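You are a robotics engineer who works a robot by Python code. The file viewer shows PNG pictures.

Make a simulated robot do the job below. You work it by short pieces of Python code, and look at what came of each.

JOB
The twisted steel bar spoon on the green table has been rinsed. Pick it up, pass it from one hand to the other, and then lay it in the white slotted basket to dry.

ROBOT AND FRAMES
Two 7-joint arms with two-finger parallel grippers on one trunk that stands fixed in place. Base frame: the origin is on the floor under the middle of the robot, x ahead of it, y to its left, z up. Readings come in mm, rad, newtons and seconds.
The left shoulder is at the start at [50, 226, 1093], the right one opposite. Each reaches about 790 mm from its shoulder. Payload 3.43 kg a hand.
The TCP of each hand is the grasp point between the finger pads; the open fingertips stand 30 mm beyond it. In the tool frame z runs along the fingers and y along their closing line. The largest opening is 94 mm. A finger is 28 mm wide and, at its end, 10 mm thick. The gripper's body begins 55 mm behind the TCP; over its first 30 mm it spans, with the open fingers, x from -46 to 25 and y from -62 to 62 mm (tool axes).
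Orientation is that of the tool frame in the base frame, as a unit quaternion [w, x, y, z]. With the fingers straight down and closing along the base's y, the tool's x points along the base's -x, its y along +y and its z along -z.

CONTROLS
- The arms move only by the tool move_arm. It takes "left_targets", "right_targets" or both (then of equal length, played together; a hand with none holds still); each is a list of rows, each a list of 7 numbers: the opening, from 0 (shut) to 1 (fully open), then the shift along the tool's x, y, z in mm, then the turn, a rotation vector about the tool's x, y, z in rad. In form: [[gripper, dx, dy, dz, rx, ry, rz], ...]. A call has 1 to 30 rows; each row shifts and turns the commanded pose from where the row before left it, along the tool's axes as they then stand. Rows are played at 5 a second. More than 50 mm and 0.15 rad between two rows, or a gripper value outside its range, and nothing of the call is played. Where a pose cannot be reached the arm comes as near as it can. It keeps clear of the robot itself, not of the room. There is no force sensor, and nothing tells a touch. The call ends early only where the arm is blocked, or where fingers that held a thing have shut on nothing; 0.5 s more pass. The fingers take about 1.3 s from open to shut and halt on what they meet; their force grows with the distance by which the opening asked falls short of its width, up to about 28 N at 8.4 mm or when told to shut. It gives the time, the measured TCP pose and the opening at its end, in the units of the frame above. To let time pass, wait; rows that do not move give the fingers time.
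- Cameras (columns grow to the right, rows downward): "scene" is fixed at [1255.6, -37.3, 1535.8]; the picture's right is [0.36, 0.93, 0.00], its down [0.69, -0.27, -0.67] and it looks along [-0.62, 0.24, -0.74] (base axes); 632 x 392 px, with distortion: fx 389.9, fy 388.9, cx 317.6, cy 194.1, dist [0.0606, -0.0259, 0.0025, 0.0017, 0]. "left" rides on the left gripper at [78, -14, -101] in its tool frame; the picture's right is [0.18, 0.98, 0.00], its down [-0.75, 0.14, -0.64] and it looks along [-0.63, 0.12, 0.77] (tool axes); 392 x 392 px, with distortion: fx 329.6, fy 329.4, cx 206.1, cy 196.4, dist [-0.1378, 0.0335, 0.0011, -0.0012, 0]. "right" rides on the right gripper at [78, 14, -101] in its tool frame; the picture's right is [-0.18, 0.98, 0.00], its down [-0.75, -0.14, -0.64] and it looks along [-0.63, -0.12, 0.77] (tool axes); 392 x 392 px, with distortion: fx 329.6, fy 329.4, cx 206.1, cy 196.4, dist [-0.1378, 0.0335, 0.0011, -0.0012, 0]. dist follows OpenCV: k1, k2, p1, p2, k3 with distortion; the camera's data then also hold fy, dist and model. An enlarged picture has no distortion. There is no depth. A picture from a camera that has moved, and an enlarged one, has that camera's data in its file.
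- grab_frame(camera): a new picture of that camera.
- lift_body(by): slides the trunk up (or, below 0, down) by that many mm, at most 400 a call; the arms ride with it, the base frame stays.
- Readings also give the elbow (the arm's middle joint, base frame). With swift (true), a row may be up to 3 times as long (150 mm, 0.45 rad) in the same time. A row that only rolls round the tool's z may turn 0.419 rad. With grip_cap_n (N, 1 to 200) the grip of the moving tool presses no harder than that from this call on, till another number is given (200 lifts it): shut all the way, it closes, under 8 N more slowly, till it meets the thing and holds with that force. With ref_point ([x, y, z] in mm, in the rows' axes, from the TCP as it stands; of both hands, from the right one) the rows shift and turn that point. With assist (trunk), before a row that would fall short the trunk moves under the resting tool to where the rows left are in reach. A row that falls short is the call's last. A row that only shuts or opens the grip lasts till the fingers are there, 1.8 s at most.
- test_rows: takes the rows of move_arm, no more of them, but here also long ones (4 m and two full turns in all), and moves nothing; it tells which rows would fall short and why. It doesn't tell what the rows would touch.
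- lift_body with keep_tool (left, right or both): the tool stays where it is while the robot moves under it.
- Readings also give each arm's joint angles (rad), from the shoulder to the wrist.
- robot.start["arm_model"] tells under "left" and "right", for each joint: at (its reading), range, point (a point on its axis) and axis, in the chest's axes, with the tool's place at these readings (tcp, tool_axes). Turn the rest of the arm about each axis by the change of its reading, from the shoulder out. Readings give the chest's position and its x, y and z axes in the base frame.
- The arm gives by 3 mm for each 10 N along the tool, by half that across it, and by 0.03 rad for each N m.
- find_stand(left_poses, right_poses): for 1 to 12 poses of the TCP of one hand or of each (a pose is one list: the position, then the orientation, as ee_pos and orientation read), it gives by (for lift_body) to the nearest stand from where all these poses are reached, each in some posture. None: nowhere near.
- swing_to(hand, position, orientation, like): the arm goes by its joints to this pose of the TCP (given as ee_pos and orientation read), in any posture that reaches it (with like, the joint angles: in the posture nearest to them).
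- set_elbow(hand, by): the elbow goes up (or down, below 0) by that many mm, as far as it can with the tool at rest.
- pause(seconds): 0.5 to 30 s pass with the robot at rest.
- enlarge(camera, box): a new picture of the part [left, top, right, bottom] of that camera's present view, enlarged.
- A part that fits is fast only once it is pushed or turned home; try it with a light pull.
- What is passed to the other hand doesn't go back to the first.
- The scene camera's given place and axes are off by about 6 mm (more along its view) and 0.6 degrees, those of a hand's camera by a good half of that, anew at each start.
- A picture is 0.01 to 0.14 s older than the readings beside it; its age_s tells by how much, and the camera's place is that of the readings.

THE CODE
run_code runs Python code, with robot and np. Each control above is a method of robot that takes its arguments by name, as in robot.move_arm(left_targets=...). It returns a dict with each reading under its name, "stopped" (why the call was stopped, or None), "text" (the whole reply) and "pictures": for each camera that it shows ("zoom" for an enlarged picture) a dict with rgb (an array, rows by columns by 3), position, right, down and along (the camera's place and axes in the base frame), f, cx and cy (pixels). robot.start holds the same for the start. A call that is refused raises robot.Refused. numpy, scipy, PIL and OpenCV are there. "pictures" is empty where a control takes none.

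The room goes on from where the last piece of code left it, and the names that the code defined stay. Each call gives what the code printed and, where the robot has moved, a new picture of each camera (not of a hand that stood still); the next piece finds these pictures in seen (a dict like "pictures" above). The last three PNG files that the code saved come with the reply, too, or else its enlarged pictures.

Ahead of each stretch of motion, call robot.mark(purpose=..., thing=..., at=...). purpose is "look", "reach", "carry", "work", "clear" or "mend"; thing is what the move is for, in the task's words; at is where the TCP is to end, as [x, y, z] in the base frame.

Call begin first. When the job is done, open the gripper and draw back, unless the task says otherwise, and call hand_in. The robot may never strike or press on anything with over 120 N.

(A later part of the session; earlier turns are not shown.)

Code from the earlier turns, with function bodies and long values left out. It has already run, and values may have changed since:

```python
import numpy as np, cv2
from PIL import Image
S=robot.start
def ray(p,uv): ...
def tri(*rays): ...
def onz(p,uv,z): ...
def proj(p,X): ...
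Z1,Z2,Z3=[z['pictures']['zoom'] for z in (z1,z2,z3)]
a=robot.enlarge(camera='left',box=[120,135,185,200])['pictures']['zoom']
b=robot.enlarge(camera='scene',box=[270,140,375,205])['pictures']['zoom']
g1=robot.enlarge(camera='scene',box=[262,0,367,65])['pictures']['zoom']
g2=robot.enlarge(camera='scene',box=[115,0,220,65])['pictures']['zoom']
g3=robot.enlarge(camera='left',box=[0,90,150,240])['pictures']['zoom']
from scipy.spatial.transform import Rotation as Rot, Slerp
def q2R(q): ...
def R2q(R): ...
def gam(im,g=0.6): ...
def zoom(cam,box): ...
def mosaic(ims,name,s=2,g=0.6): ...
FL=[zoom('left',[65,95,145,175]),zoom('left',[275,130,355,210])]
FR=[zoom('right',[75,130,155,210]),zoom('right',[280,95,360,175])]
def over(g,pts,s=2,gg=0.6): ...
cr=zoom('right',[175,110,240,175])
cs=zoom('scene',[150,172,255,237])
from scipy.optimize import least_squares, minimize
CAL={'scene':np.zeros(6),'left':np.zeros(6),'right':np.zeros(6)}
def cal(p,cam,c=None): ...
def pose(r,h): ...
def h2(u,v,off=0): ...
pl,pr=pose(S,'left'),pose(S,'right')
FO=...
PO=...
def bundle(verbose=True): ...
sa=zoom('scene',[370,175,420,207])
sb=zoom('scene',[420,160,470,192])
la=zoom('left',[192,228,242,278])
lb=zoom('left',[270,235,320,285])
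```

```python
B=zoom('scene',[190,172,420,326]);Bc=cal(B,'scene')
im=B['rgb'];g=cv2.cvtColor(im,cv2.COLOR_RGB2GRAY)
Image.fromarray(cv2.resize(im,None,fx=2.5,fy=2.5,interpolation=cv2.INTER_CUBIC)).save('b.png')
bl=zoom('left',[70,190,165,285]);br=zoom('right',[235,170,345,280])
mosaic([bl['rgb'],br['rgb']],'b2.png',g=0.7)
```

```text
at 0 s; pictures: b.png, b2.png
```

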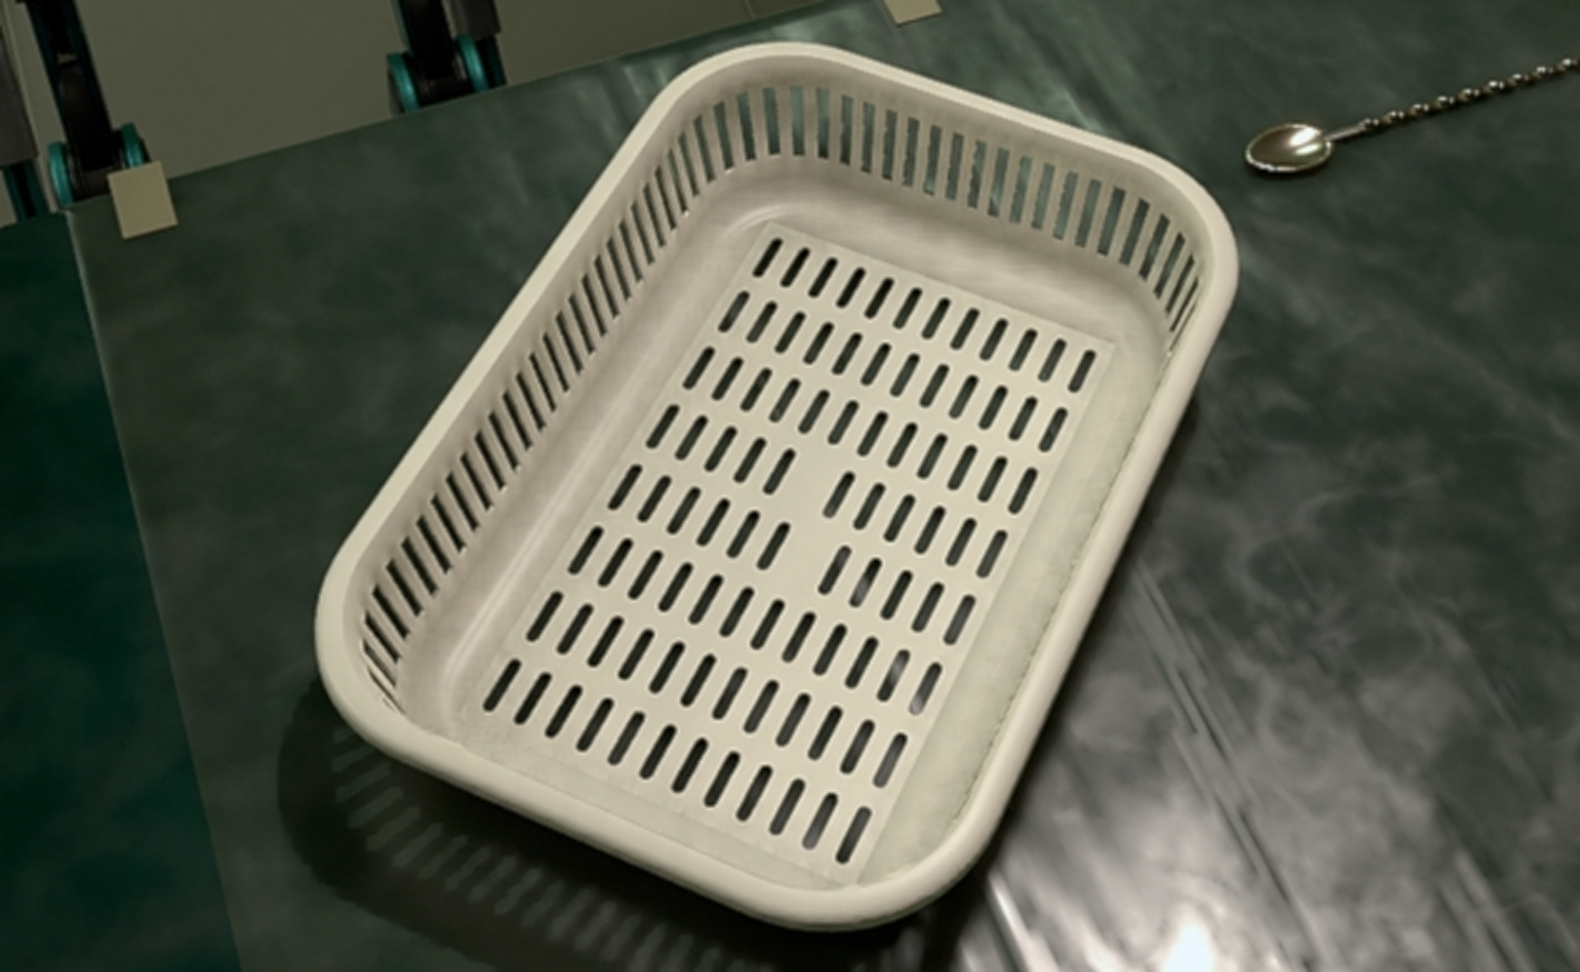

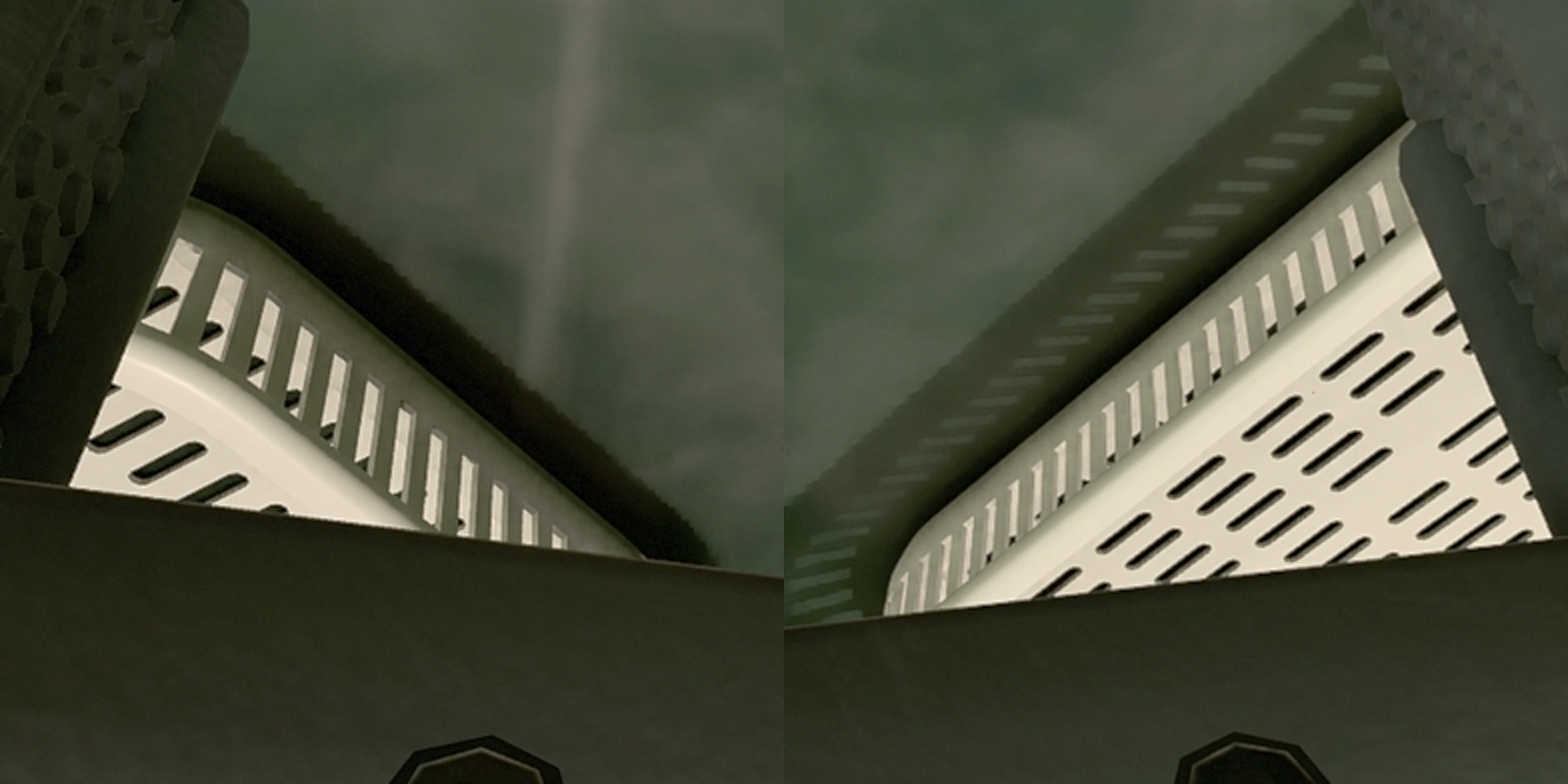

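```python
def h25(u,v): return ((u+.5)/2.5-.5,(v+.5)/2.5-.5)
for u1,u2 in [((779,471),(1412,392)),((773,545),(1362,470)),((835,570),(1419,502))]:
    print(tri(ray(Bc,h25(*u1)),ray(cal(br,'right'),h2(*u2,784))))
zf=753
fl=np.array([onz(Bc,h25(*u),zf) for u in [(767,257),(1082,371),(853,835),(502,685)]]);print(fl,fl.mean(0))
mask=(cv2.GaussianBlur(g,(3,3),0)>115).astype(np.uint8)
n,lab,st,_=cv2.connectedComponentsWithStats(mask);m=(lab==lab[205,322]).astype(np.uint8)
cnt=max(cv2.findContours(m,cv2.RETR_EXTERNAL,cv2.CHAIN_APPROX_NONE)[0],key=len)
hull=cv2.convexHull(cnt);m2=np.zeros_like(m);cv2.fillConvexPoly(m2,hull,1)
cnt=max(cv2.findContours(m2,cv2.RETR_EXTERNAL,cv2.CHAIN_APPROX_NONE)[0],key=len)[::4,0]
def sdrr(P2,cx,cy,th,A,Bb,r):
    d=P2[...,:2]-[cx,cy];u=np.abs(d@[np.cos(th),np.sin(th)])-(A-r);v=np.abs(d@[-np.sin(th),np.cos(th)])-(Bb-r)
    return np.hypot(np.maximum(u,0),np.maximum(v,0))+np.minimum(np.maximum(u,v),0)-r
for z in (800,805,810,815,820):
    Pp=np.array([onz(Bc,u,z) for u in cnt])
    s_=least_squares(lambda v:sdrr(Pp,*v),[775,125,-.78,175,120,45]);print(z,s_.x,np.degrees(s_.x[2]),np.std(s_.fun))
    print('  right-cam rim inner/outer',[round(float(sdrr(onz(cal(br,'right'),h2(*u,784),z),*s_.x)),1) for u in [(1240,408),(1100,522),(1200,400),(1050,517)]],
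      'left',[round(float(sdrr(onz(cal(bl,'left'),h2(*u),z),*s_.x)),1) for u in [(300,497),(240,450),(330,447)]])
# wall slot tops / bottoms on near wall, floor edge
print([onz(Bc,h25(*u),zf) for u in [(768,222),(1116,346),(860,885),(470,715)]])
```

```text
(array([754.7, 129.8, 750.9]), [0.15415229194805175, 0.15415229194811117])
(array([784.9, 116.5, 751.3]), [0.01901100242254228, 0.01901100242241961])
(array([802.9, 134.1, 750.7]), [0.2100660258404786, 0.21006602584049433])
[[656.6 160.5 753. ]
 [754.8 256.  753. ]
 [903.6 102.4 753. ]
 [805.7   7.2 753. ]] [780.2 131.5 753. ]
800 [765.7 138.2  -0.8 178.5 122.9  66.3] -45.842968101942425 1.6998612382400602
  right-cam rim inner/outer [-28.7, -29.8, -18.3, -17.5] left [-48.0, -47.8, -32.8]
805 [769.  137.   -0.8 177.3 122.1  65.8] -45.842968580429925 1.688318306777667
  right-cam rim inner/outer [-21.7, -22.8, -11.4, -10.6] left [-38.4, -38.2, -23.4]
810 [772.4 135.8  -0.8 176.1 121.3  65.4] -45.84296888714942 1.6767753753164651
  right-cam rim inner/outer [-14.8, -15.7, -4.6, -3.7] left [-28.8, -28.6, -14.0]
815 [775.7 134.6  -0.8 174.9 120.4  64.9] -45.842968977440115 1.665232443856314
  right-cam rim inner/outer [-7.8, -8.7, 2.3, 3.1] left [-19.2, -19.0, -4.7]
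820 [779.1 133.5  -0.8 173.7 119.6  64.5] -45.84296893037428 1.6536895123967439
  right-cam rim inner/outer [-0.8, -1.7, 9.2, 10.0] left [-9.6, -9.3, 4.7]
[array([639.4, 167.2, 753. ]), array([748.5, 273.6, 753. ]), array([921.1,  98.1, 753. ]), array([813. ,  -6.5, 753. ])]
at 0 s; pictures: none, as the robot has not moved
```

```python
BC=np.array([778.8,132.0]);BT=np.radians(-45.9);eu=np.array([np.cos(BT),np.sin(BT),0]);ev=np.array([-np.sin(BT),np.cos(BT),0])
def rr(A,Bb,r,z,n=10,step=6):
    pts=[]
    for k,(su,sv) in enumerate([(1,1),(-1,1),(-1,-1),(1,-1)]):
        for t in np.linspace(k*np.pi/2,(k+1)*np.pi/2,n): pts.append([su*(A-r)+r*np.cos(t),sv*(Bb-r)+r*np.sin(t)])
    pts=np.array(pts+[pts[0]]);L=np.r_[0,np.cumsum(np.linalg.norm(np.diff(pts,axis=0),axis=1))];t=np.arange(0,L[-1],step)
    u=np.interp(t,L,pts[:,0]);v=np.interp(t,L,pts[:,1])
    return np.r_[BC,z]+u[:,None]*eu+v[:,None]*ev
rings=[rr(172,118,60,807),rr(170,116,58,814),rr(162,108,50,815),rr(158,104,47,795),rr(153,99,43,770),rr(148,94,39,757),rr(136,82,28,751)]
Image.fromarray(over(Bc,np.vstack([rings[i] for i in (0,2,4,6)]),s=2,gg=1)).save('b.png')
BP=np.vstack(rings)
def sdbox(Pt,lo,hi):
    c=(np.array(lo)+hi)/2;h=(np.array(hi)-lo)/2;q=np.abs(Pt-c)-h
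    return np.linalg.norm(np.maximum(q,0),axis=-1)+np.minimum(q.max(-1),0)
def gparts(w,hand):
    cy=14 if hand=='right' else -14
    return [([-14,-w/2-10,5],[14,w/2+10,30]),([-14,-w/2-15,-55],[14,w/2+15,5]),([-25,-52,-112],[25,52,-55]),([-46,-19,-115],[-25,19,-62]),
            ([-40,-40,-230],[40,40,-112]),([58,cy-26,-140],[112,cy+26,-85]),([25,cy-22,-135],[70,cy+22,-95])]
def gdist(Pw,t,R,w,hand):
    Pt=(Pw-t)@R
    return np.array([sdbox(Pt,lo,hi).min() for lo,hi in gparts(w,hand)])
SHR=np.array([50,-225.6,972.4]);SHL=np.array([50,225.6,972.4])
def place_opt(back,seed,reach=595,clr=5,w=16):
    rng=np.random.default_rng(seed)
    def un(v):
        t=v[:3]*100;R=Rot.from_rotvec(v[3:6]).as_matrix()@R0;G=t+R@[0,0,20];sd=R@[np.sin(v[6]),0,np.cos(v[6])]
        return t,R,G,sd
    hd=rng.uniform(-.6,1.2);th=rng.uniform(.4,1.);roll=rng.uniform(-np.pi,np.pi)
    R0=Rot.from_euler('ZYZ',[hd,np.pi-th,roll]).as_matrix()
    s0=R0.T@np.array([.9,-.4,-.15])
    def con(v):
        t,R,G,sd=un(v);tip=G+sd*(262-back);fk=G-sd*back;bw=G+sd*(242-back)
        return np.r_[reach-np.linalg.norm(t-190*R[:,2]-SHR),gdist(BP,t,R,w,'right')-clr,bw[2]-756,758-bw[2],
           -sdrr(tip,*BC,BT,140,84,35),-sdrr(fk,*BC,BT,143,86,38),min((t+R@[a_,b_,30])[2] for a_ in(-14,14) for b_ in (-w/2-10,w/2+10))-755]/100
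    r=minimize(lambda v:un(v)[2][2]/100,np.r_[6.7,1.2,8.3,0,0,0,np.arctan2(s0[0],s0[2])],constraints={'type':'ineq','fun':con},method='SLSQP',options={'maxiter':150})
    return r,un(r.x),con(r.x).min()
for back in (50,75):
    out=[]
    for sd_ in range(24):
        r,(t,R,G,sdv),cm=place_opt(back,sd_)
        if cm>-.01: out.append((G[2],G,np.degrees(Rot.from_matrix(R).as_euler('ZYZ')),np.degrees(r.x[6]),sdv.round(2).tolist()))
    out.sort(key=lambda o:o[0]);print(back)
    for o in out[::2]: print(o[1:])
```

```text
50
(array([681.2, 168.7, 791.1]), array([ 29.1, 134.2, -99.8]), np.float64(65.13866627828644), [0.79, -0.58, -0.18])
(array([681.2, 168.7, 791.1]), array([ 29.1, 134.2, -99.8]), np.float64(65.1378326446972), [0.79, -0.58, -0.18])
(array([681.2, 168.7, 791.1]), array([ 29.1, 134.2, -99.8]), np.float64(65.1383344467573), [0.79, -0.58, -0.18])
(array([681.2, 168.7, 791.1]), array([ 29.1, 134.2,  80.2]), np.float64(-65.1401006898887), [0.79, -0.58, -0.18])
(array([681.2, 168.7, 791.1]), array([ 29.1, 134.2,  80.2]), np.float64(-65.14719539085971), [0.79, -0.58, -0.18])
(array([681.2, 168.7, 791.1]), array([ 29.2, 134.2,  80.3]), np.float64(-65.1979662336528), [0.79, -0.58, -0.18])
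(array([681.1, 168.5, 791.1]), array([ 28.5, 134.2,  79.8]), np.float64(-64.75174458052727), [0.79, -0.58, -0.18])
(array([682.4, 169. , 791.3]), array([ 34.3, 133.8,  83.2]), np.float64(-67.77441378358942), [0.81, -0.56, -0.18])
(array([691.9, 161.8, 795.5]), array([  32.3,  132.1, -118.6]), np.float64(47.120729290922974), [0.97, -0.15, -0.2])
(array([762.5,  74.6, 812.4]), array([  19.5,  120.5, -100.2]), np.float64(-72.95581223757179), [-0.16, 0.94, -0.29])
(array([762.7,  74.6, 812.5]), array([  19.7,  120.4, -100.1]), np.float64(-72.90878844239633), [-0.16, 0.94, -0.29])
(array([706.5, 129.6, 825.8]), array([ -3.2, 114.1, 153.5]), np.float64(3.0891995384865134), [0.93, -0.03, -0.36])
75
(array([697.7, 148.8, 794.7]), array([  27.8,  132.7, -101.2]), np.float64(58.536984574514484), [0.83, -0.51, -0.23])
(array([697.7, 148.8, 794.7]), array([ 27.8, 132.7,  78.8]), np.float64(-58.53842603469508), [0.83, -0.51, -0.23])
(array([697.7, 148.8, 794.7]), array([  27.8,  132.7, -101.2]), np.float64(58.53849318246574), [0.83, -0.51, -0.23])
(array([697.7, 148.8, 794.7]), array([  27.8,  132.7, -101.2]), np.float64(58.55090719435747), [0.83, -0.51, -0.23])
(array([697.7, 148.8, 794.7]), array([  27.8,  132.7, -101.2]), np.float64(58.57162298264398), [0.83, -0.51, -0.23])
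(array([697.7, 148.7, 794.7]), array([  27.5,  132.7, -101.4]), np.float64(58.332826926134246), [0.83, -0.51, -0.23])
(array([697.7, 148.8, 794.7]), array([ 27.9, 132.7,  78.9]), np.float64(-58.61551291950531), [0.83, -0.51, -0.23])
(array([698.3, 150. , 794.8]), array([ 31.1, 132.3,  81.2]), np.float64(-60.50906660479217), [0.83, -0.5, -0.23])
(array([698.1, 149.6, 794.8]), array([ 30.2, 132.4, -99.5]), np.float64(60.00447030735556), [0.83, -0.5, -0.23])
(array([696.1, 148.3, 795.8]), array([  24.1,  133. , -100. ]), np.float64(59.439080390258695), [0.78, -0.58, -0.24])
(array([695.5, 151.5, 797.5]), array([ 27.7, 133. ,  97.7]), np.float64(-77.05802367726302), [0.51, -0.82, -0.25])
(array([717.4, 141.7, 831. ]), array([  3.9, 112.9, 142.4]), np.float64(-4.771730775105322), [0.89, 0.01, -0.45])
at 0 s; pictures: b.png
```

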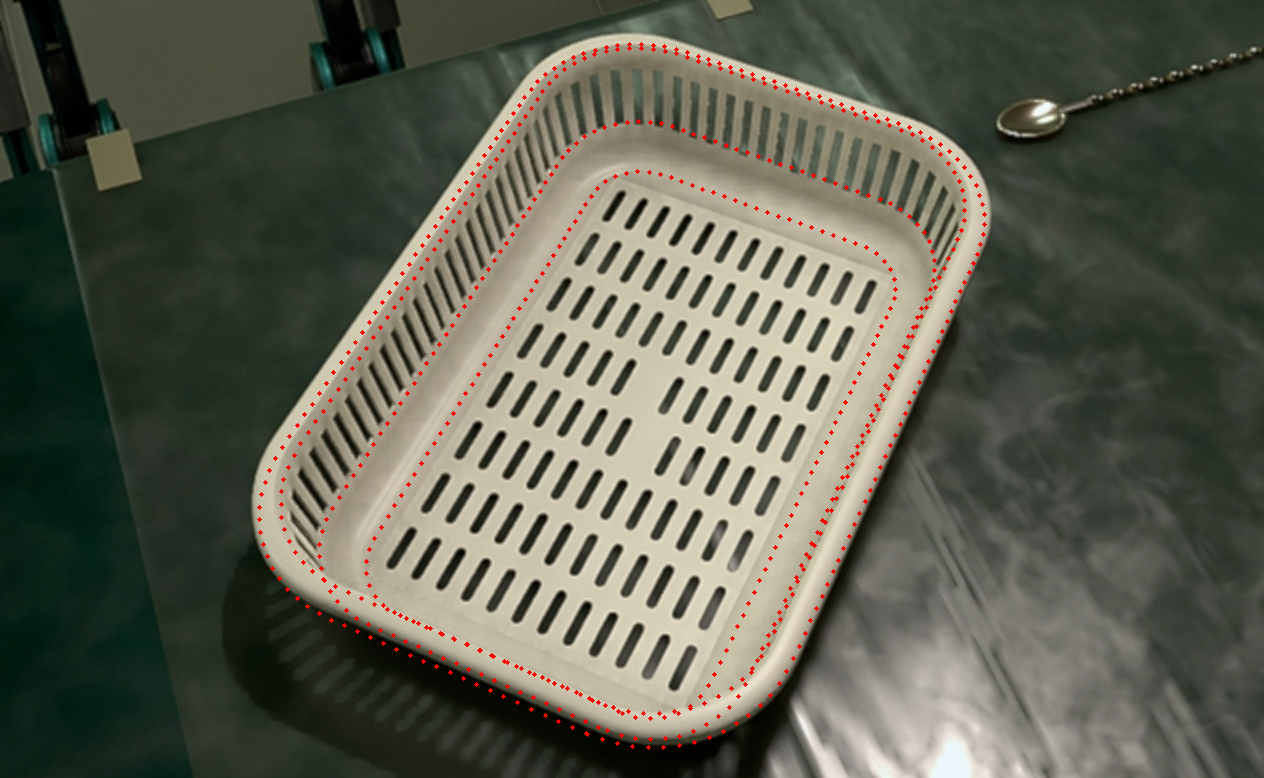

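```python
rings=[rr(173,119,60,811),rr(171,117,58,818),rr(163,109,50,819),rr(159,105,47,797),rr(153,99,43,770),rr(148,94,39,757),rr(136,82,28,751)]
BP=np.vstack(rings)
Image.fromarray(over(Bc,np.vstack([rings[i] for i in (0,2)]),s=2,gg=1)).save('b.png')
def ZYZ(h,t,r): return Rot.from_euler('ZYZ',[h,180-t,r],degrees=True).as_matrix()
def place2(back,slope,x0,reach=596,clr=4,w=14,gz=22):
    def un(v):
        t=v[:3]*100;R=ZYZ(*np.degrees(v[3:6]));G=t+R@[0,0,gz];sd=R@[np.sin(v[6]),0,np.cos(v[6])]
        return t,R,G,sd
    def con(v):
        t,R,G,sd=un(v);tip=G+sd*(262-back);fk=G-sd*back;bw=G+sd*(242-back)
        return np.r_[reach-np.linalg.norm(t-190*R[:,2]-SHR),gdist(BP,t,R,w,'right')-clr,bw[2]-755,757-bw[2],
           -sdrr(tip,*BC,BT,142,86,35),-sdrr(fk,*BC,BT,144,88,38),100*(np.cos(np.radians(slope))-abs(R[2,1]))]/100
    r=minimize(lambda v:un(v)[2][2]/100,x0,constraints={'type':'ineq','fun':con},method='SLSQP',options={'maxiter':300})
    t,R,G,sd=un(r.x);print(back,slope,G,np.degrees(r.x[3:]),sd.round(2).tolist(),(con(r.x)*100))
    return r.x
x0=np.r_[6.7,1.6,8.1,np.radians([29,46,-100,65])]
for sl in (40,50,54,58,62,66):
    x0=place2(56,sl,x0)
G0=np.array([680.2,483,747.3])
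for hd,be in [(55,30),(60,30),(60,33),(65,35),(70,40),(50,28),(45,27),(40,26)]:
    R=ZYZ(hd,be,0);t=G0-R@[14,0,30]
    r=robot.find_stand(left_poses=[[*map(float,t),*R2q(R)]])
    print(hd,be,t,np.linalg.norm(t-190*R[:,2]-SHL).round(1),r['text'])
```

```text
56 40 [683.5 164.2 790.6] [  29.7   44.5 -100.4   64.6] [0.8, -0.57, -0.19] [-0.  29.7 -0.  -0.  10.7 57.  42.7 46.8  0.   2.  32.8 -0.   7.6]
56 50 [683.8 164.4 792.5] [  25.2   45.1 -114.8   51.9] [0.91, -0.36, -0.2] [-0.  31.2  0.  -0.   7.5 56.7 47.8 49.7  0.   2.  47.4  0.   0. ]
56 54 [684.2 163.5 793.9] [  20.5   46.  -125.2   44.2] [0.94, -0.26, -0.21] [-0.  30.8 -0.   0.   6.2 56.1 53.7 52.5  0.   2.  29.1  0.   0. ]
56 58 [685.4 165.7 794.9] [  20.4   46.9 -133.5   39. ] [0.97, -0.13, -0.21] [-0.  32.   0.  -0.   4.7 54.7 57.1 53.4  0.   2.   4.6  0.   0. ]
56 62 [685.8 164.3 796.1] [  16.3   48.1 -140.9   35.4] [0.97, -0.1, -0.21] [-0.  31.2  0.   0.   3.9 53.9 62.6 56.1  2.   0.   0.  -0.   0. ]
56 66 [686.2 161.7 798.3] [  11.2   50.1 -148.    30.5] [0.97, -0.08, -0.22] [-0.  29.5  0.   0.   3.2 53.2 68.6 59.   2.  -0.   0.  -0.   0. ]
55 30 [678.6 480.6 780.3] 601.4 by: None
60 30 [678.8 480.5 780.3] 607.0 by: None
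60 33 [677.9 479.  780.1] 599.9 by: None
65 35 [677.8 477.8 779.9] 602.7 by: None
70 40 [677.3 475.  779.3] 602.7 by: None
50 28 [679.1 481.7 780.4] 602.3 by: None
45 27 [679.4 482.2 780.4] 601.5 by: None
40 26 [679.8 482.6 780.4] 601.8 by: None
at 0 s; pictures: scene, b.png
```

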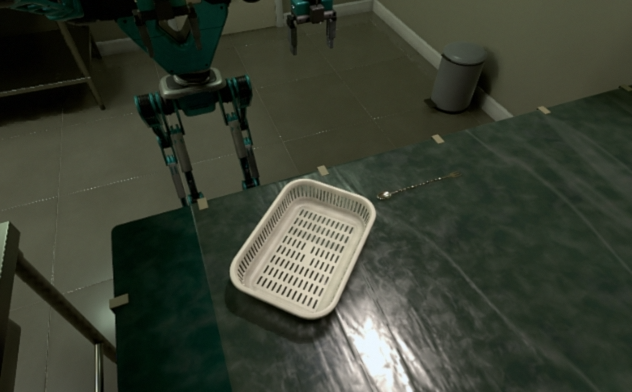

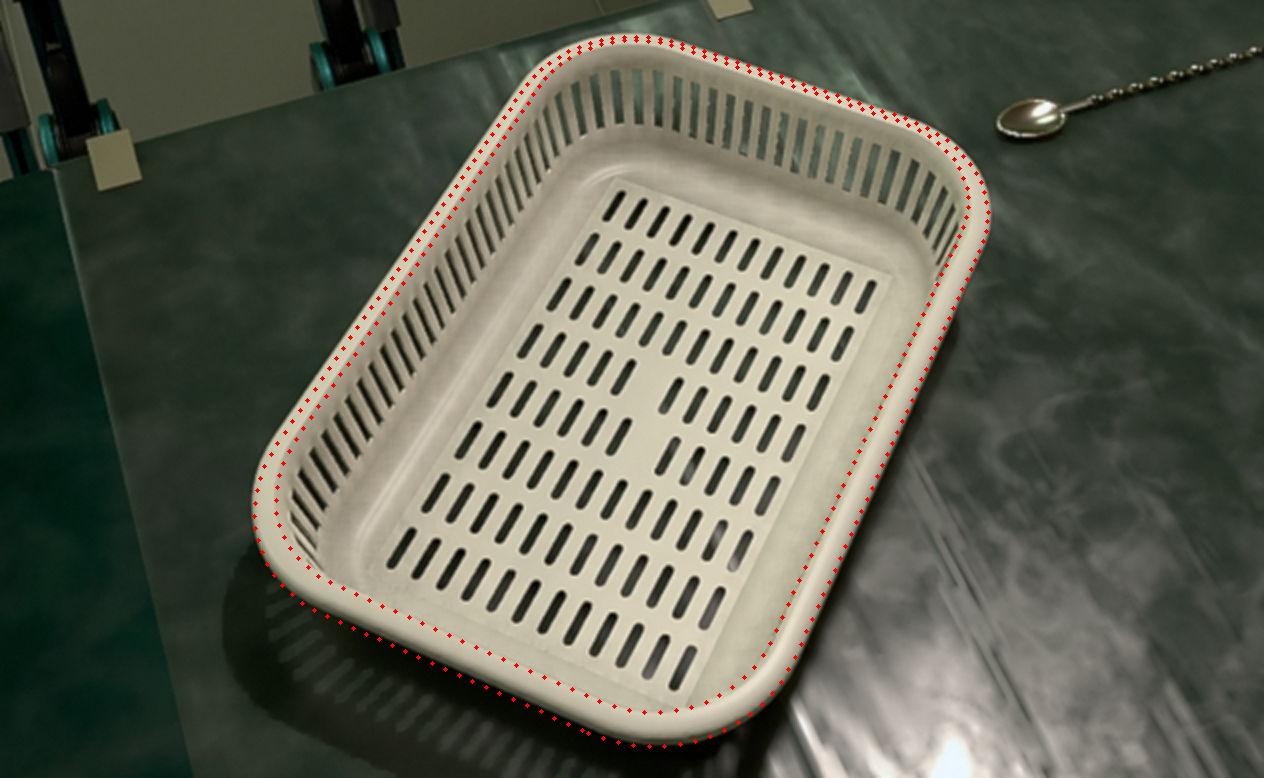

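```python
R=ZYZ(50,30,0);t0=G0-R@[14,0,30];W=t0-190*R[:,2];d=(W-SHL)/np.linalg.norm(W-SHL)
for L in (570,580,585,590,593,596,598):
    t=SHL+d*L+190*R[:,2]
    r=robot.find_stand(left_poses=[[*map(float,t),*R2q(R)]]);print(L,r['text'])
R=ZYZ(20,47,-133);t0=np.array([685.4,165.7,795])-R@[0,0,22];W=t0-190*R[:,2];d=(W-SHR)/np.linalg.norm(W-SHR)
for L in (570,580,585,590,593,596,598):
    t=SHR+d*L+190*R[:,2]
    r=robot.find_stand(right_poses=[[*map(float,t),*R2q(R)]]);print(L,r['text'])
def row(p0,p1,g):
    (t0,R0),(t1,R1)=p0,p1
    return [float(g),*map(float,R0.T@(t1-t0)),*map(float,Rot.from_matrix(R0.T@R1).as_rotvec())]
R=ZYZ(50,30,0);t0=G0-R@[14,0,30];W=t0-190*R[:,2];d=(W-SHL)/np.linalg.norm(W-SHL)
for L in (580,590,594,597,600,605):
    t=SHL+d*L+190*R[:,2]+[0,0,121]
    print(L,robot.test_rows(left_targets=[row(pl,(t,R),.5)])['text'])
```

```text
570 by: None
580 by: None
585 by: None
590 by: None
593 by: None
596 by: None
598 by: None
570 by: None
580 by: None
585 by: None
590 by: None
593 by: None
596 by: None
598 by: None
580 left hand would fall short: row 1 (row 1: joint 1, 2 at its end (1 is at the shoulder); short by 35.0 mm and 0.087 rad; another posture of the arm reaches the last pose; with assist the robot looks for a place from which the rows are in reach)
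590 left hand would fall short: row 1 (row 1: joint 1, 2 at its end (1 is at the shoulder); short by 46.0 mm and 0.105 rad; another posture of the arm reaches the last pose; with assist the robot looks for a place from which the rows are in reach)
594 left hand would fall short: row 1 (row 1: joint 1, 2 at its end (1 is at the shoulder); short by 50.0 mm and 0.105 rad; another posture of the arm reaches the last pose; with assist the robot looks for a place from which the rows are in reach)
597 left hand would fall short: row 1 (row 1: joint 1, 2 at its end (1 is at the shoulder); short by 53.0 mm and 0.122 rad; another posture of the arm reaches the last pose; with assist the robot looks for a place from which the rows are in reach)
600 left hand would fall short: row 1 (row 1: joint 1, 2 at its end (1 is at the shoulder); short by 56.0 mm and 0.122 rad; another posture of the arm reaches the last pose; with assist the robot looks for a place from which the rows are in reach)
605 left hand would fall short: row 1 (row 1: joint 1, 2 at its end (1 is at the shoulder); short by 61.0 mm and 0.14 rad; no clear posture reaches the last pose from here; it does with the tool turned by [0.401, -0.332, 0.0] rad about the base axes; with assist the robot looks for a place from which the rows are in reach)
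at 0 s; pictures: scene
```

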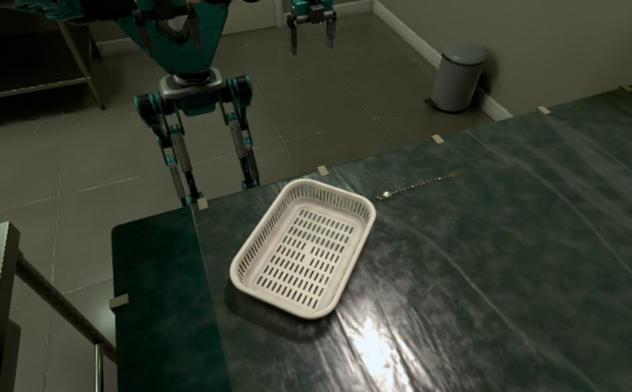

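```python
AM=S['arm_model']
def fk(h,q,chest=(0,0,972.4),full=False):
    m=AM[h];Rc=np.eye(3);tc=np.zeros(3);pts=[]
    for i in range(7):
        p=np.array(m['point'][i]);a_=np.array(m['axis'][i]);a_=a_/np.linalg.norm(a_)
        pts.append(Rc@p+tc+chest)
        Ri=Rot.from_rotvec(a_*(q[i]-m['at'][i])).as_matrix()
        tc=Rc@(p-Ri@p)+tc;Rc=Rc@Ri
    t=Rc@np.array(m['tcp'])+tc+chest;R=Rc@np.array(m['tool_axes']).T
    return (t,R,pts) if full else (t,R)
def ik(h,t,R,q0,chest=(0,0,972.4),wq=.3,qref=None):
    lo,hi=np.array(AM[h]['range']).T;qref=q0 if qref is None else qref
    def f(q):
        t1,R1=fk(h,q,chest);return np.r_[t1-t,200*Rot.from_matrix(R1@R.T).as_rotvec(),wq*(q-qref)]
    s_=least_squares(f,np.clip(q0,lo+1e-3,hi-1e-3),bounds=(lo,hi));return s_.x,np.linalg.norm(s_.fun[:6])
for h in ('left','right'):
    for e in (0.035,.1,.2,.3,.4,.5):
        q=np.array(AM[h]['at']);q[3]=e;pts=fk(h,q,full=True)[2];print(h,e,np.linalg.norm(pts[5]-pts[1]).round(1),end='; ')
    print()
R=ZYZ(50,30,0);t0=G0-R@[14,0,30];W=t0-190*R[:,2];d=(W-SHL)/np.linalg.norm(W-SHL)
for L,dz in ((450,0),(500,0),(530,0),(550,0),(560,0),(570,121),(585,121),(595,121),(595,60)):
    t=SHL+d*L+190*R[:,2]+[0,0,dz]
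    r=robot.find_stand(left_poses=[[*map(float,t),*R2q(R)]]);print(L,dz,r['text'])
```

```text
left 0.035 598.4; left 0.1 599.1; left 0.2 598.8; left 0.3 597.1; left 0.4 593.9; left 0.5 589.1; 
right 0.035 598.4; right 0.1 599.1; right 0.2 598.8; right 0.3 597.1; right 0.4 593.8; right 0.5 589.1; 
450 0 by: 0.0
500 0 by: -100.0
530 0 by: -100.0
550 0 by: -100.0
560 0 by: -100.0
570 121 by: None
585 121 by: None
595 121 by: None
595 60 by: None
at 0 s; pictures: scene
```

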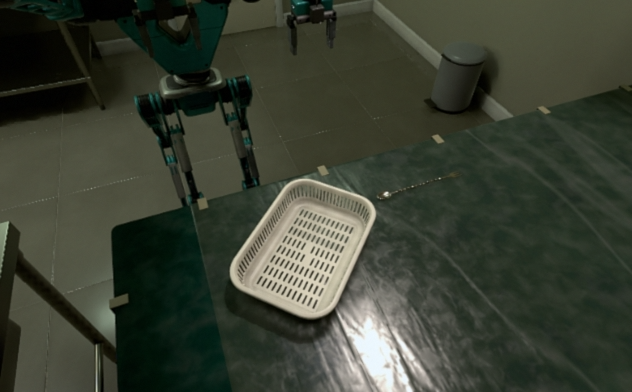

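```python
R=ZYZ(20,47,47);t0=np.array([685.4,165.7,795])-R@[0,0,22];W=t0-190*R[:,2];d=(W-SHR)/np.linalg.norm(W-SHR)
for L in (570,580,590,594,597,600,605,620):
    t=SHR+d*L+190*R[:,2]+[0,0,121]
    print(L,robot.test_rows(right_targets=[row(pr,(t,R),.5)])['text'])
for yg in (450,470,485):
  for hd in (45,50,55,60,65,70):
    for be in np.arange(15,60,.5):
        R=ZYZ(hd,be,0);t=np.array([680.2,yg,747.3])-R@[14,0,30]
        if np.linalg.norm(t-190*R[:,2]-SHL)<592: print(yg,hd,be,end='; ');break
  print()
```

```text
570 every row is in reach
580 every row is in reach
590 every row is in reach
594 every row is in reach
597 every row is in reach
600 right hand would fall short: row 1 (row 1: joint 2 at its end (1 is at the shoulder); short by 7.0 mm and 0.017 rad; no clear posture reaches the last pose from here; with assist the robot looks for a place from which the rows are in reach)
605 right hand would fall short: row 1 (row 1: joint 2 at its end (1 is at the shoulder); short by 13.0 mm and 0.017 rad; no clear posture reaches the last pose from here; with assist the robot looks for a place from which the rows are in reach)
620 right hand would fall short: row 1 (row 1: joint 2 at its end (1 is at the shoulder); short by 34.0 mm and 0.07 rad; no clear posture reaches the last pose from here; with assist the robot looks for a place from which the rows are in reach)
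450 45 27.0; 450 50 28.5; 450 55 30.5; 450 60 33.0; 450 65 37.0; 450 70 43.5; 
470 45 29.0; 470 50 30.5; 470 55 32.5; 470 60 35.5; 470 65 39.5; 470 70 46.5; 
485 45 30.5; 485 50 32.0; 485 55 34.0; 485 60 37.0; 485 65 41.5; 485 70 49.0;
at 0 s; pictures: scene
```

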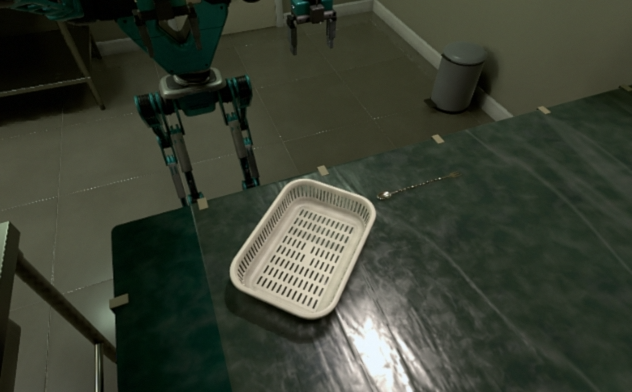

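```python
np.set_printoptions(precision=2,suppress=True,linewidth=160)
RG=ZYZ(58,35,0);CG=np.array([680.2,475,747.0]);tG=CG-RG@[14,0,30]
print(tG,np.linalg.norm(tG-190*RG[:,2]-SHL))
tP=tG+[-10,-8,40]
q0=np.array(S['left_joint angles'])
for j3 in np.arange(-2.4,2.5,.6):
    best=None
    for j5 in (-2,-.7,.7,2):
        qr=np.array([1.5,.3,j3,.55,j5,-1,.8])
        q,e=ik('left',tP,RG,qr,wq=np.array([0,0,3,0,0,0,0])+.001)
        if e<.5 and (best is None or np.linalg.norm(q-q0)<np.linalg.norm(best-q0)): best=q
    if best is None: print(j3,None);continue
    path=np.array([fk('left',q0+(best-q0)*u,(0,0,1093.4))[0] for u in np.linspace(0,1,21)])
    print(best,'elbow',fk('left',best,full=True)[2][3],'len',np.linalg.norm(np.diff(path,axis=0),axis=1).sum().round(),path[5].round(),path[10].round(),path[15].round())
def place3(back,slope,x0,clr=4,w=14,gz=22,j2=-.385):
    lo,hi=np.array(AM['right']['range']).T;lo=lo+.1;hi=hi-.1;lo[1]=j2;lo[3]=.3
    def un(v):
        t,R=fk('right',v[:7]);G=t+R@[0,0,gz];sd=R@[np.sin(v[7]),0,np.cos(v[7])]
        return t,R,G,sd
    def con(v):
        t,R,G,sd=un(v);tip=G+sd*(262-back);fk_=G-sd*back;bw=G+sd*(242-back)
        return np.r_[gdist(BP,t,R,w,'right')-clr,bw[2]-755,757-bw[2],
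           -sdrr(tip,*BC,BT,142,86,35),-sdrr(fk_,*BC,BT,144,88,38),100*(np.cos(np.radians(slope))-abs(R[2,1]))]/100
    r=minimize(lambda v:un(v)[2][2]/100,x0,constraints={'type':'ineq','fun':con},bounds=list(zip(lo,hi))+[(-3,3)],method='SLSQP',options={'maxiter':200})
    t,R,G,sd=un(r.x);e=Rot.from_matrix(R).as_euler('ZYZ',degrees=True);e[1]=180-e[1]
    print(back,slope,G,e,np.degrees(r.x[7]).round(1),sd,'q',r.x[:7],(con(r.x)*100).round())
    return r.x
R=ZYZ(25,47,-110);q,e=ik('right',np.array([683,160,797])-R@[0,0,22],R,np.array([1.55,-.38,-1.5,.55,-1.3,.8,1.6]));print(q,e)
x0=np.r_[q,1.]
for sl in (40,50,54,58,62):
    x0=place3(56,sl,x0)
```

```text
[677.16 470.13 779.6 ] 590.546236381171
[ 1.83  0.49 -2.4   0.67  1.69 -1.08  1.23] elbow [ 319.7   355.84 1027.31] len 683.0 [381. 431. 958.] [444. 419. 815.] [532. 390. 757.]
[ 1.65  0.57 -1.8   0.67  1.19 -1.25  1.21] elbow [315.11 374.39 989.47] len 610.0 [392. 454. 992.] [460. 488. 871.] [557. 454. 814.]
[ 1.45  0.56 -1.2   0.67  0.73 -1.39  1.1 ] elbow [315.94 371.98 948.66] len 589.0 [ 403.  470. 1023.] [470. 541. 925.] [568. 510. 861.]
[ 1.3   0.45 -0.6   0.67  0.23 -1.48  0.94] elbow [322.18 348.44 912.91] len 625.0 [ 417.  484. 1057.] [478. 588. 978.] [571. 562. 901.]
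[ 1.23  0.27 -0.    0.67 -0.33 -1.47  0.74] elbow [333.26 305.81 894.65] len 740.0 [ 430.  500. 1100.] [ 474.  643. 1039.] [562. 619. 932.]
[ 1.3   0.07  0.6   0.67 -0.91 -1.34  0.56] elbow [345.39 258.48 906.25] len 963.0 [ 435.  520. 1161.] [ 437.  713. 1106.] [527. 685. 945.]
[ 1.45 -0.05  1.2   0.67 -1.48 -1.15  0.48] elbow [353.16 227.55 944.12] len 1296.0 [ 421.  543. 1240.] [ 345.  793. 1163.] [460. 745. 924.]
[ 1.65 -0.07  1.8   0.67 -2.09 -0.95  0.53] elbow [353.82 224.04 992.43] len 1706.0 [ 380.  568. 1328.] [ 196.  858. 1181.] [371. 772. 862.]
[ 1.83  0.03  2.4   0.67 -2.82 -0.82  0.74] elbow [ 347.21  248.9  1034.35] len 2128.0 [ 309.  589. 1412.] [  18.  877. 1136.] [278. 743. 772.]
[ 1.6  -0.34 -1.88  0.52 -1.72  0.71  1.84] 0.0010521139923601126
56 40 [684.5  165.56 790.45] [ 35.07  44.94 -96.42] 68.1 [ 0.81 -0.56 -0.19] q [ 1.51 -0.38 -1.58  0.31 -1.69  0.74  1.58] [32.  0.  0. 12. 57. 38. 44.  0.  2. 33.  0.  6.]
56 50 [686.2  168.14 793.13] [  36.57   46.07 -116.8 ] 49.4 [ 0.97 -0.12 -0.2 ] q [ 1.52 -0.38 -1.65  0.3  -1.58  0.71  1.18] [33. -0.  0.  7. 56. 42. 45.  0.  2.  1.  1.  0.]
56 54 [688.15 164.09 793.91] [  29.4    46.22 -125.5 ] 44.6 [ 0.97 -0.11 -0.2 ] q [ 1.52 -0.38 -1.63  0.35 -1.79  0.73  1.29] [32. -0.  0.  5. 55. 50. 50.  2.  0.  0.  2. -0.]
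56 58 [690.12 156.48 796.3 ] [  24.97   45.8  -132.34] 40.9 [ 0.97 -0.08 -0.21] q [ 1.52 -0.39 -1.59  0.36 -1.91  0.78  1.29] [28.  0.  4.  7. 57. 59. 56.  2. -0.  0.  2. -0.]
56 62 [713.53 126.35 801.77] [  18.3    48.   -140.82] 33.4 [ 0.97 -0.05 -0.24] q [ 1.49 -0.38 -1.44  0.3  -2.13  0.78  1.21] [24. -0.  8.  7. 55. 70. 64.  2. -0.  0. -0. -0.]
at 0 s; pictures: none, as the robot has not moved
```

```python
qP,e=ik('left',tP,RG,np.array([1.3,.45,-.6,.67,.23,-1.48,.94]),wq=np.array([0,0,3,0,0,0,0])+.001)
path=np.array([fk('left',q0+(qP-q0)*u,(0,0,1093.4))[0] for u in np.linspace(0,1,21)]);print(qP,e,path[:,2].min())
def fl_(v): return [float(x) for x in v]
robot.mark(purpose='reach',thing='twisted steel bar spoon',at=fl_(tG))
r=robot.swing_to(hand='left',position=fl_(tP+[0,0,121]),orientation=R2q(RG),like=fl_(qP));print(r['text'])
if r['stopped'] is None and np.linalg.norm(np.array(r['left_ee_pos'])-tP-[0,0,121])<8 and abs(r['trunk travel left (down, up)'][0]+121)<8:
    r=robot.lift_body(by=-120);print(r['text'])
```

```text
[ 1.3   0.45 -0.6   0.67  0.23 -1.48  0.94] 4.606191217986215e-11 897.6568018148505
t: 3.5
left_ee_pos: [667.3, 462.2, 940.9]
left_orientation: [0.264, -0.462, 0.834, 0.146]
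left_width: 93.7
left_joint angles: [1.29, 0.449, -0.581, 0.677, 0.208, -1.482, 0.937]
left_elbow: [320.8, 349.7, 1031.0]
right_ee_pos: [346.0, -27.6, 1103.2]
right_orientation: [0.0, 0.001, 1.0, 0.0]
right_width: 94.0
right_joint angles: [2.108, 0.36, -1.503, 1.773, -1.021, 1.709, -1.67]
right_elbow: [300.0, -312.6, 1244.7]
trunk travel left (down, up): [-121.0, 146.0]
chest position: [0.0, 0.1, 1093.4]
chest axes: [[1.0, 0.0, 0.0], [0.0, 1.0, 0.0001], [0.0, -0.0001, 1.0]]
t: 5.6
left_ee_pos: [666.0, 461.7, 820.9]
left_orientation: [0.264, -0.464, 0.833, 0.146]
left_width: 93.7
left_joint angles: [1.285, 0.443, -0.56, 0.679, 0.192, -1.484, 0.93]
left_elbow: [322.3, 346.3, 915.5]
right_ee_pos: [345.4, -26.9, 984.3]
right_orientation: [0.0, 0.0, 1.0, 0.0]
right_width: 94.0
right_joint angles: [2.107, 0.358, -1.503, 1.773, -1.023, 1.709, -1.67]
right_elbow: [299.8, -314.5, 1123.8]
trunk travel left (down, up): [-1.0, 266.0]
chest position: [-0.5, -0.6, 973.2]
chest axes: [[1.0, 0.0, 0.0], [0.0, 1.0, 0.0], [0.0, 0.0, 1.0]]
at 6 s; pictures: scene, right, left
```

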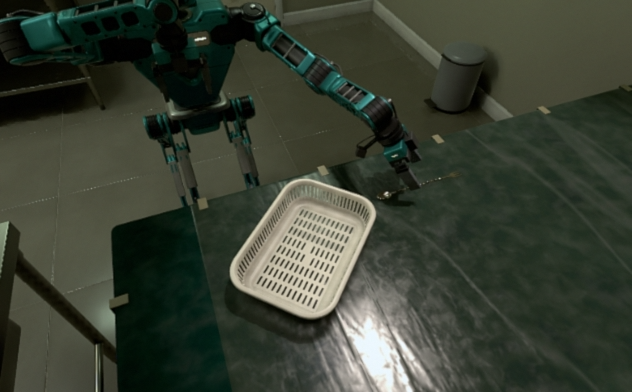

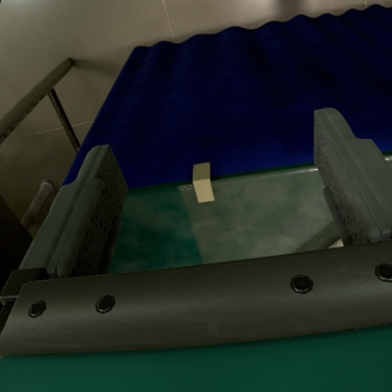

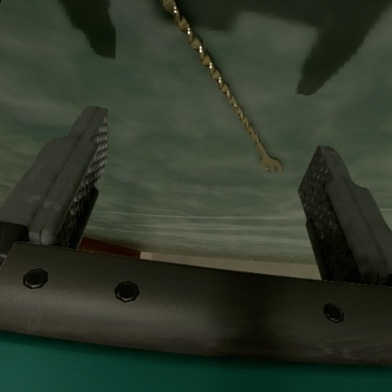

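```python
r1=r;p1=pose(r1,'left')
A1=zoom('left',[235,125,300,190]);A2=zoom('left',[145,0,245,100])
A3=zoom('scene',[378,150,458,202]);A4=zoom('scene',[335,110,470,205]);A5=zoom('right',[172,150,237,215])
mosaic([A1['rgb'],A2['rgb']],'a1.png')
t,R=p1
Image.fromarray(over(cal(A3,'scene'),[t+R@[sx,sy,29.6] for sx in(-13.7,13.7) for sy in(-57,-47.4,47.4,57)])).save('a2.png')
mosaic([A4['rgb'],A5['rgb'][:389]],'a3.png',s=1.5)
```

```text
at 6 s; pictures: a1.png, a2.png, a3.png
```

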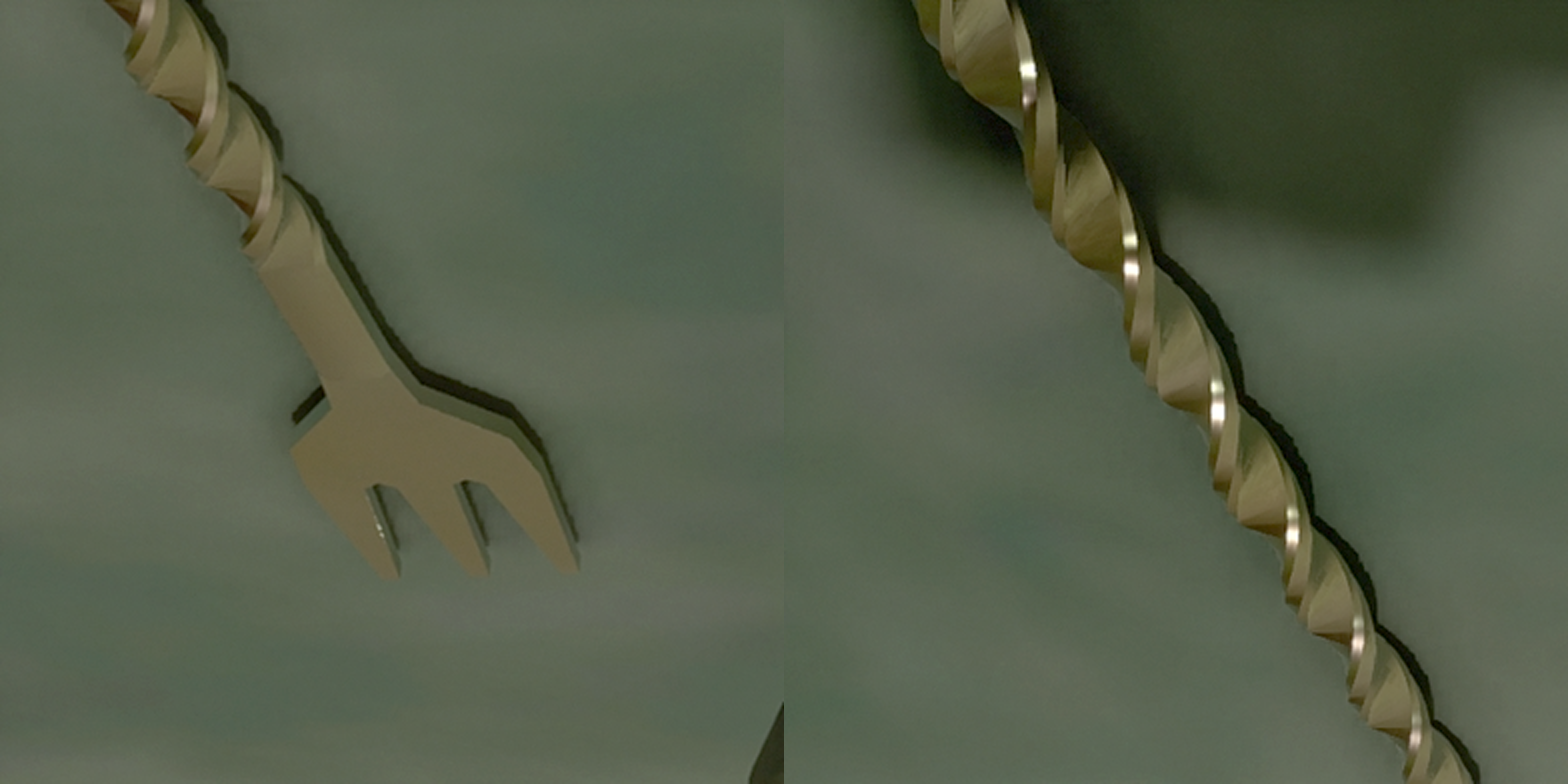

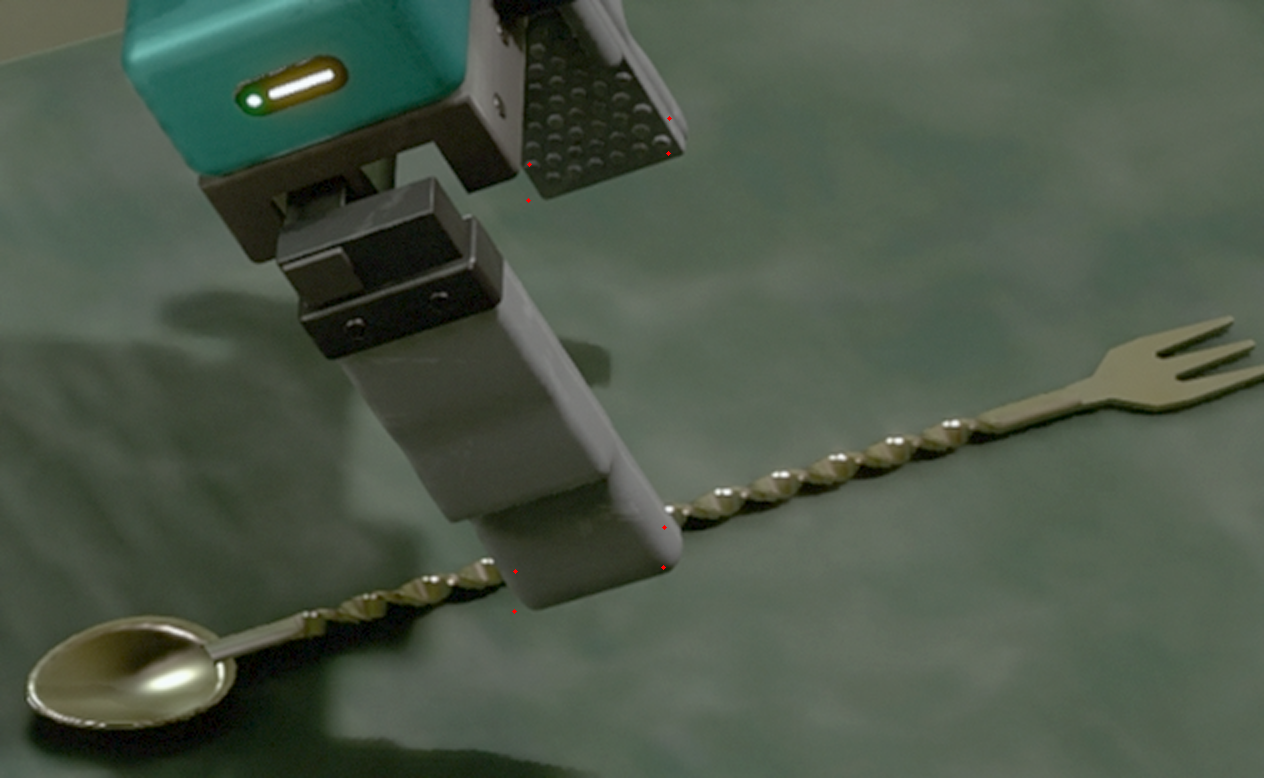

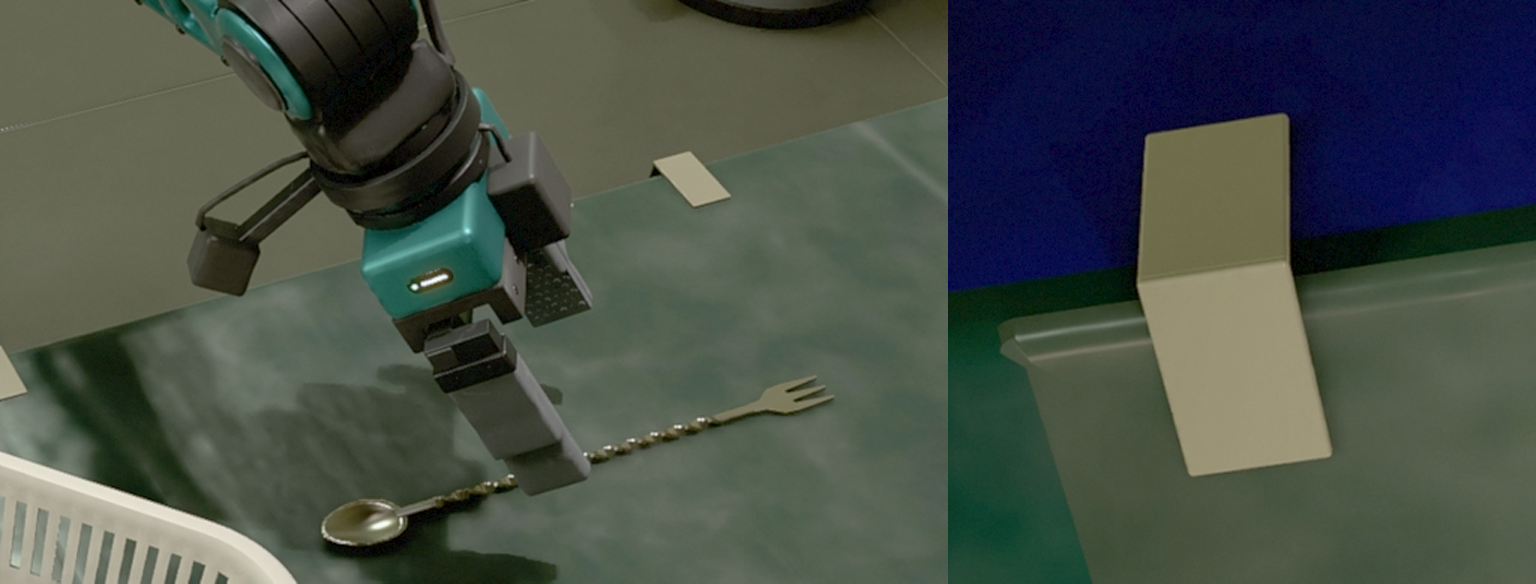

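```python
def hs(u,v,s,off=0): return ((u-off+.5)/s-.5,(v+.5)/s-.5)
FO+=[('scene',A3,h2(546,200),p1,94,1,1),('scene',A3,h2(685,153),p1,94,-1,1)]
for n,ul,us in [('t1',(571,574),(1390,172)),('t2',(481,576),(1410,195)),('t3',(391,578),(1434,220)),('n1',(470,482),(1311,208)),('n2',(380,485),(1332,229))]:
    PO[n]=[('left',A1,h2(*ul)),('scene',sb,hs(*us,1.25,790))]
PO['fn']=[('left',A1,h2(358,378)),('scene',sb,hs(1231,245,1.25,790)),('left',lb,h2(1493,451,784))]
for n,u in [('d1',(1138,282)),('d2',(1290,261)),('d3',(1333,457)),('d4',(1190,476))]:
    PO[n].append(('right',A5,hs(*u,1.5,948)))
s=bundle()
def plane(p,u1,u2):
    o,d1=ray(p,u1);_,d2=ray(p,u2);n=np.cross(d1,d2);n/=np.linalg.norm(n);return n,n@o
n1,c1=plane(cal(A2,'left'),h2(985,40,784),h2(1412,735,784))
n2,c2=plane(cal(A3,'scene'),h2(368,607),h2(950,435))
n3,c3=plane(cal(Z3,'left'),(118,187),(324,212))
for y in (430,475,560):
    print(y,np.linalg.solve([[n1[0],n1[2]],[n2[0],n2[2]]],[c1-n1[1]*y,c2-n2[1]*y]),np.linalg.solve([[n3[0],n3[2]],[n2[0],n2[2]]],[c3-n3[1]*y,c2-n2[1]*y]))
A6=zoom('left',[270,10,380,120]);A7=zoom('left',[40,0,140,100]);A8=zoom('scene',[395,160,440,188])
mosaic([A7['rgb'],A6['rgb']],'a1.png');mosaic([A8['rgb']],'a2.png')
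```

```text
scene [1.74 4.95 3.58] [-0.07, 0.34, -0.08]
left [ 0.08 -2.9  -0.07] [0.13, -0.36, -0.34]
right [-3.96 -2.09 -4.61] [-0.1, -0.22, 0.03]
pad [13.71 29.77  0.27] cost 19.978943006236342 maxres 1.8002608218716387
c1 [512.32 259.73 750.81] [0.79 0.63 0.87]
c2 [511.93 281.38 750.72] [0.77 0.63 0.86]
c3 [549.3  281.3  750.77] [0.82 0.65 0.86]
c4 [549.07 259.7  750.97] [0.84 0.65 0.86]
d1 [512.68 -79.87 751.03] [0.85 0.57 0.86]
d2 [513.08 -57.84 750.96] [0.85 0.55 0.86]
d3 [550.04 -58.12 751.03] [0.93 0.58 0.86]
d4 [549.86 -79.91 751.  ] [0.93 0.6  0.86]
neck [678.89 403.   751.91] [1.13 1.08 1.42]
t1 [672.35 623.93 751.87] [0.37 1.05 0.66]
t2 [679.   623.63 751.93] [0.37 1.03 0.66]
t3 [685.98 624.06 751.69] [0.37 1.02 0.66]
n1 [675.59 604.18 752.28] [0.35 0.98 0.65]
n2 [681.98 604.27 752.28] [0.35 0.97 0.64]
fn [678.78 584.32 752.66] [0.34 0.88 0.65]
430 [678.68 752.48] [678.99 752.88]
475 [678.71 752.01] [678.97 752.35]
560 [678.77 751.13] [678.93 751.34]
at 6 s; pictures: a1.png, a2.png
```

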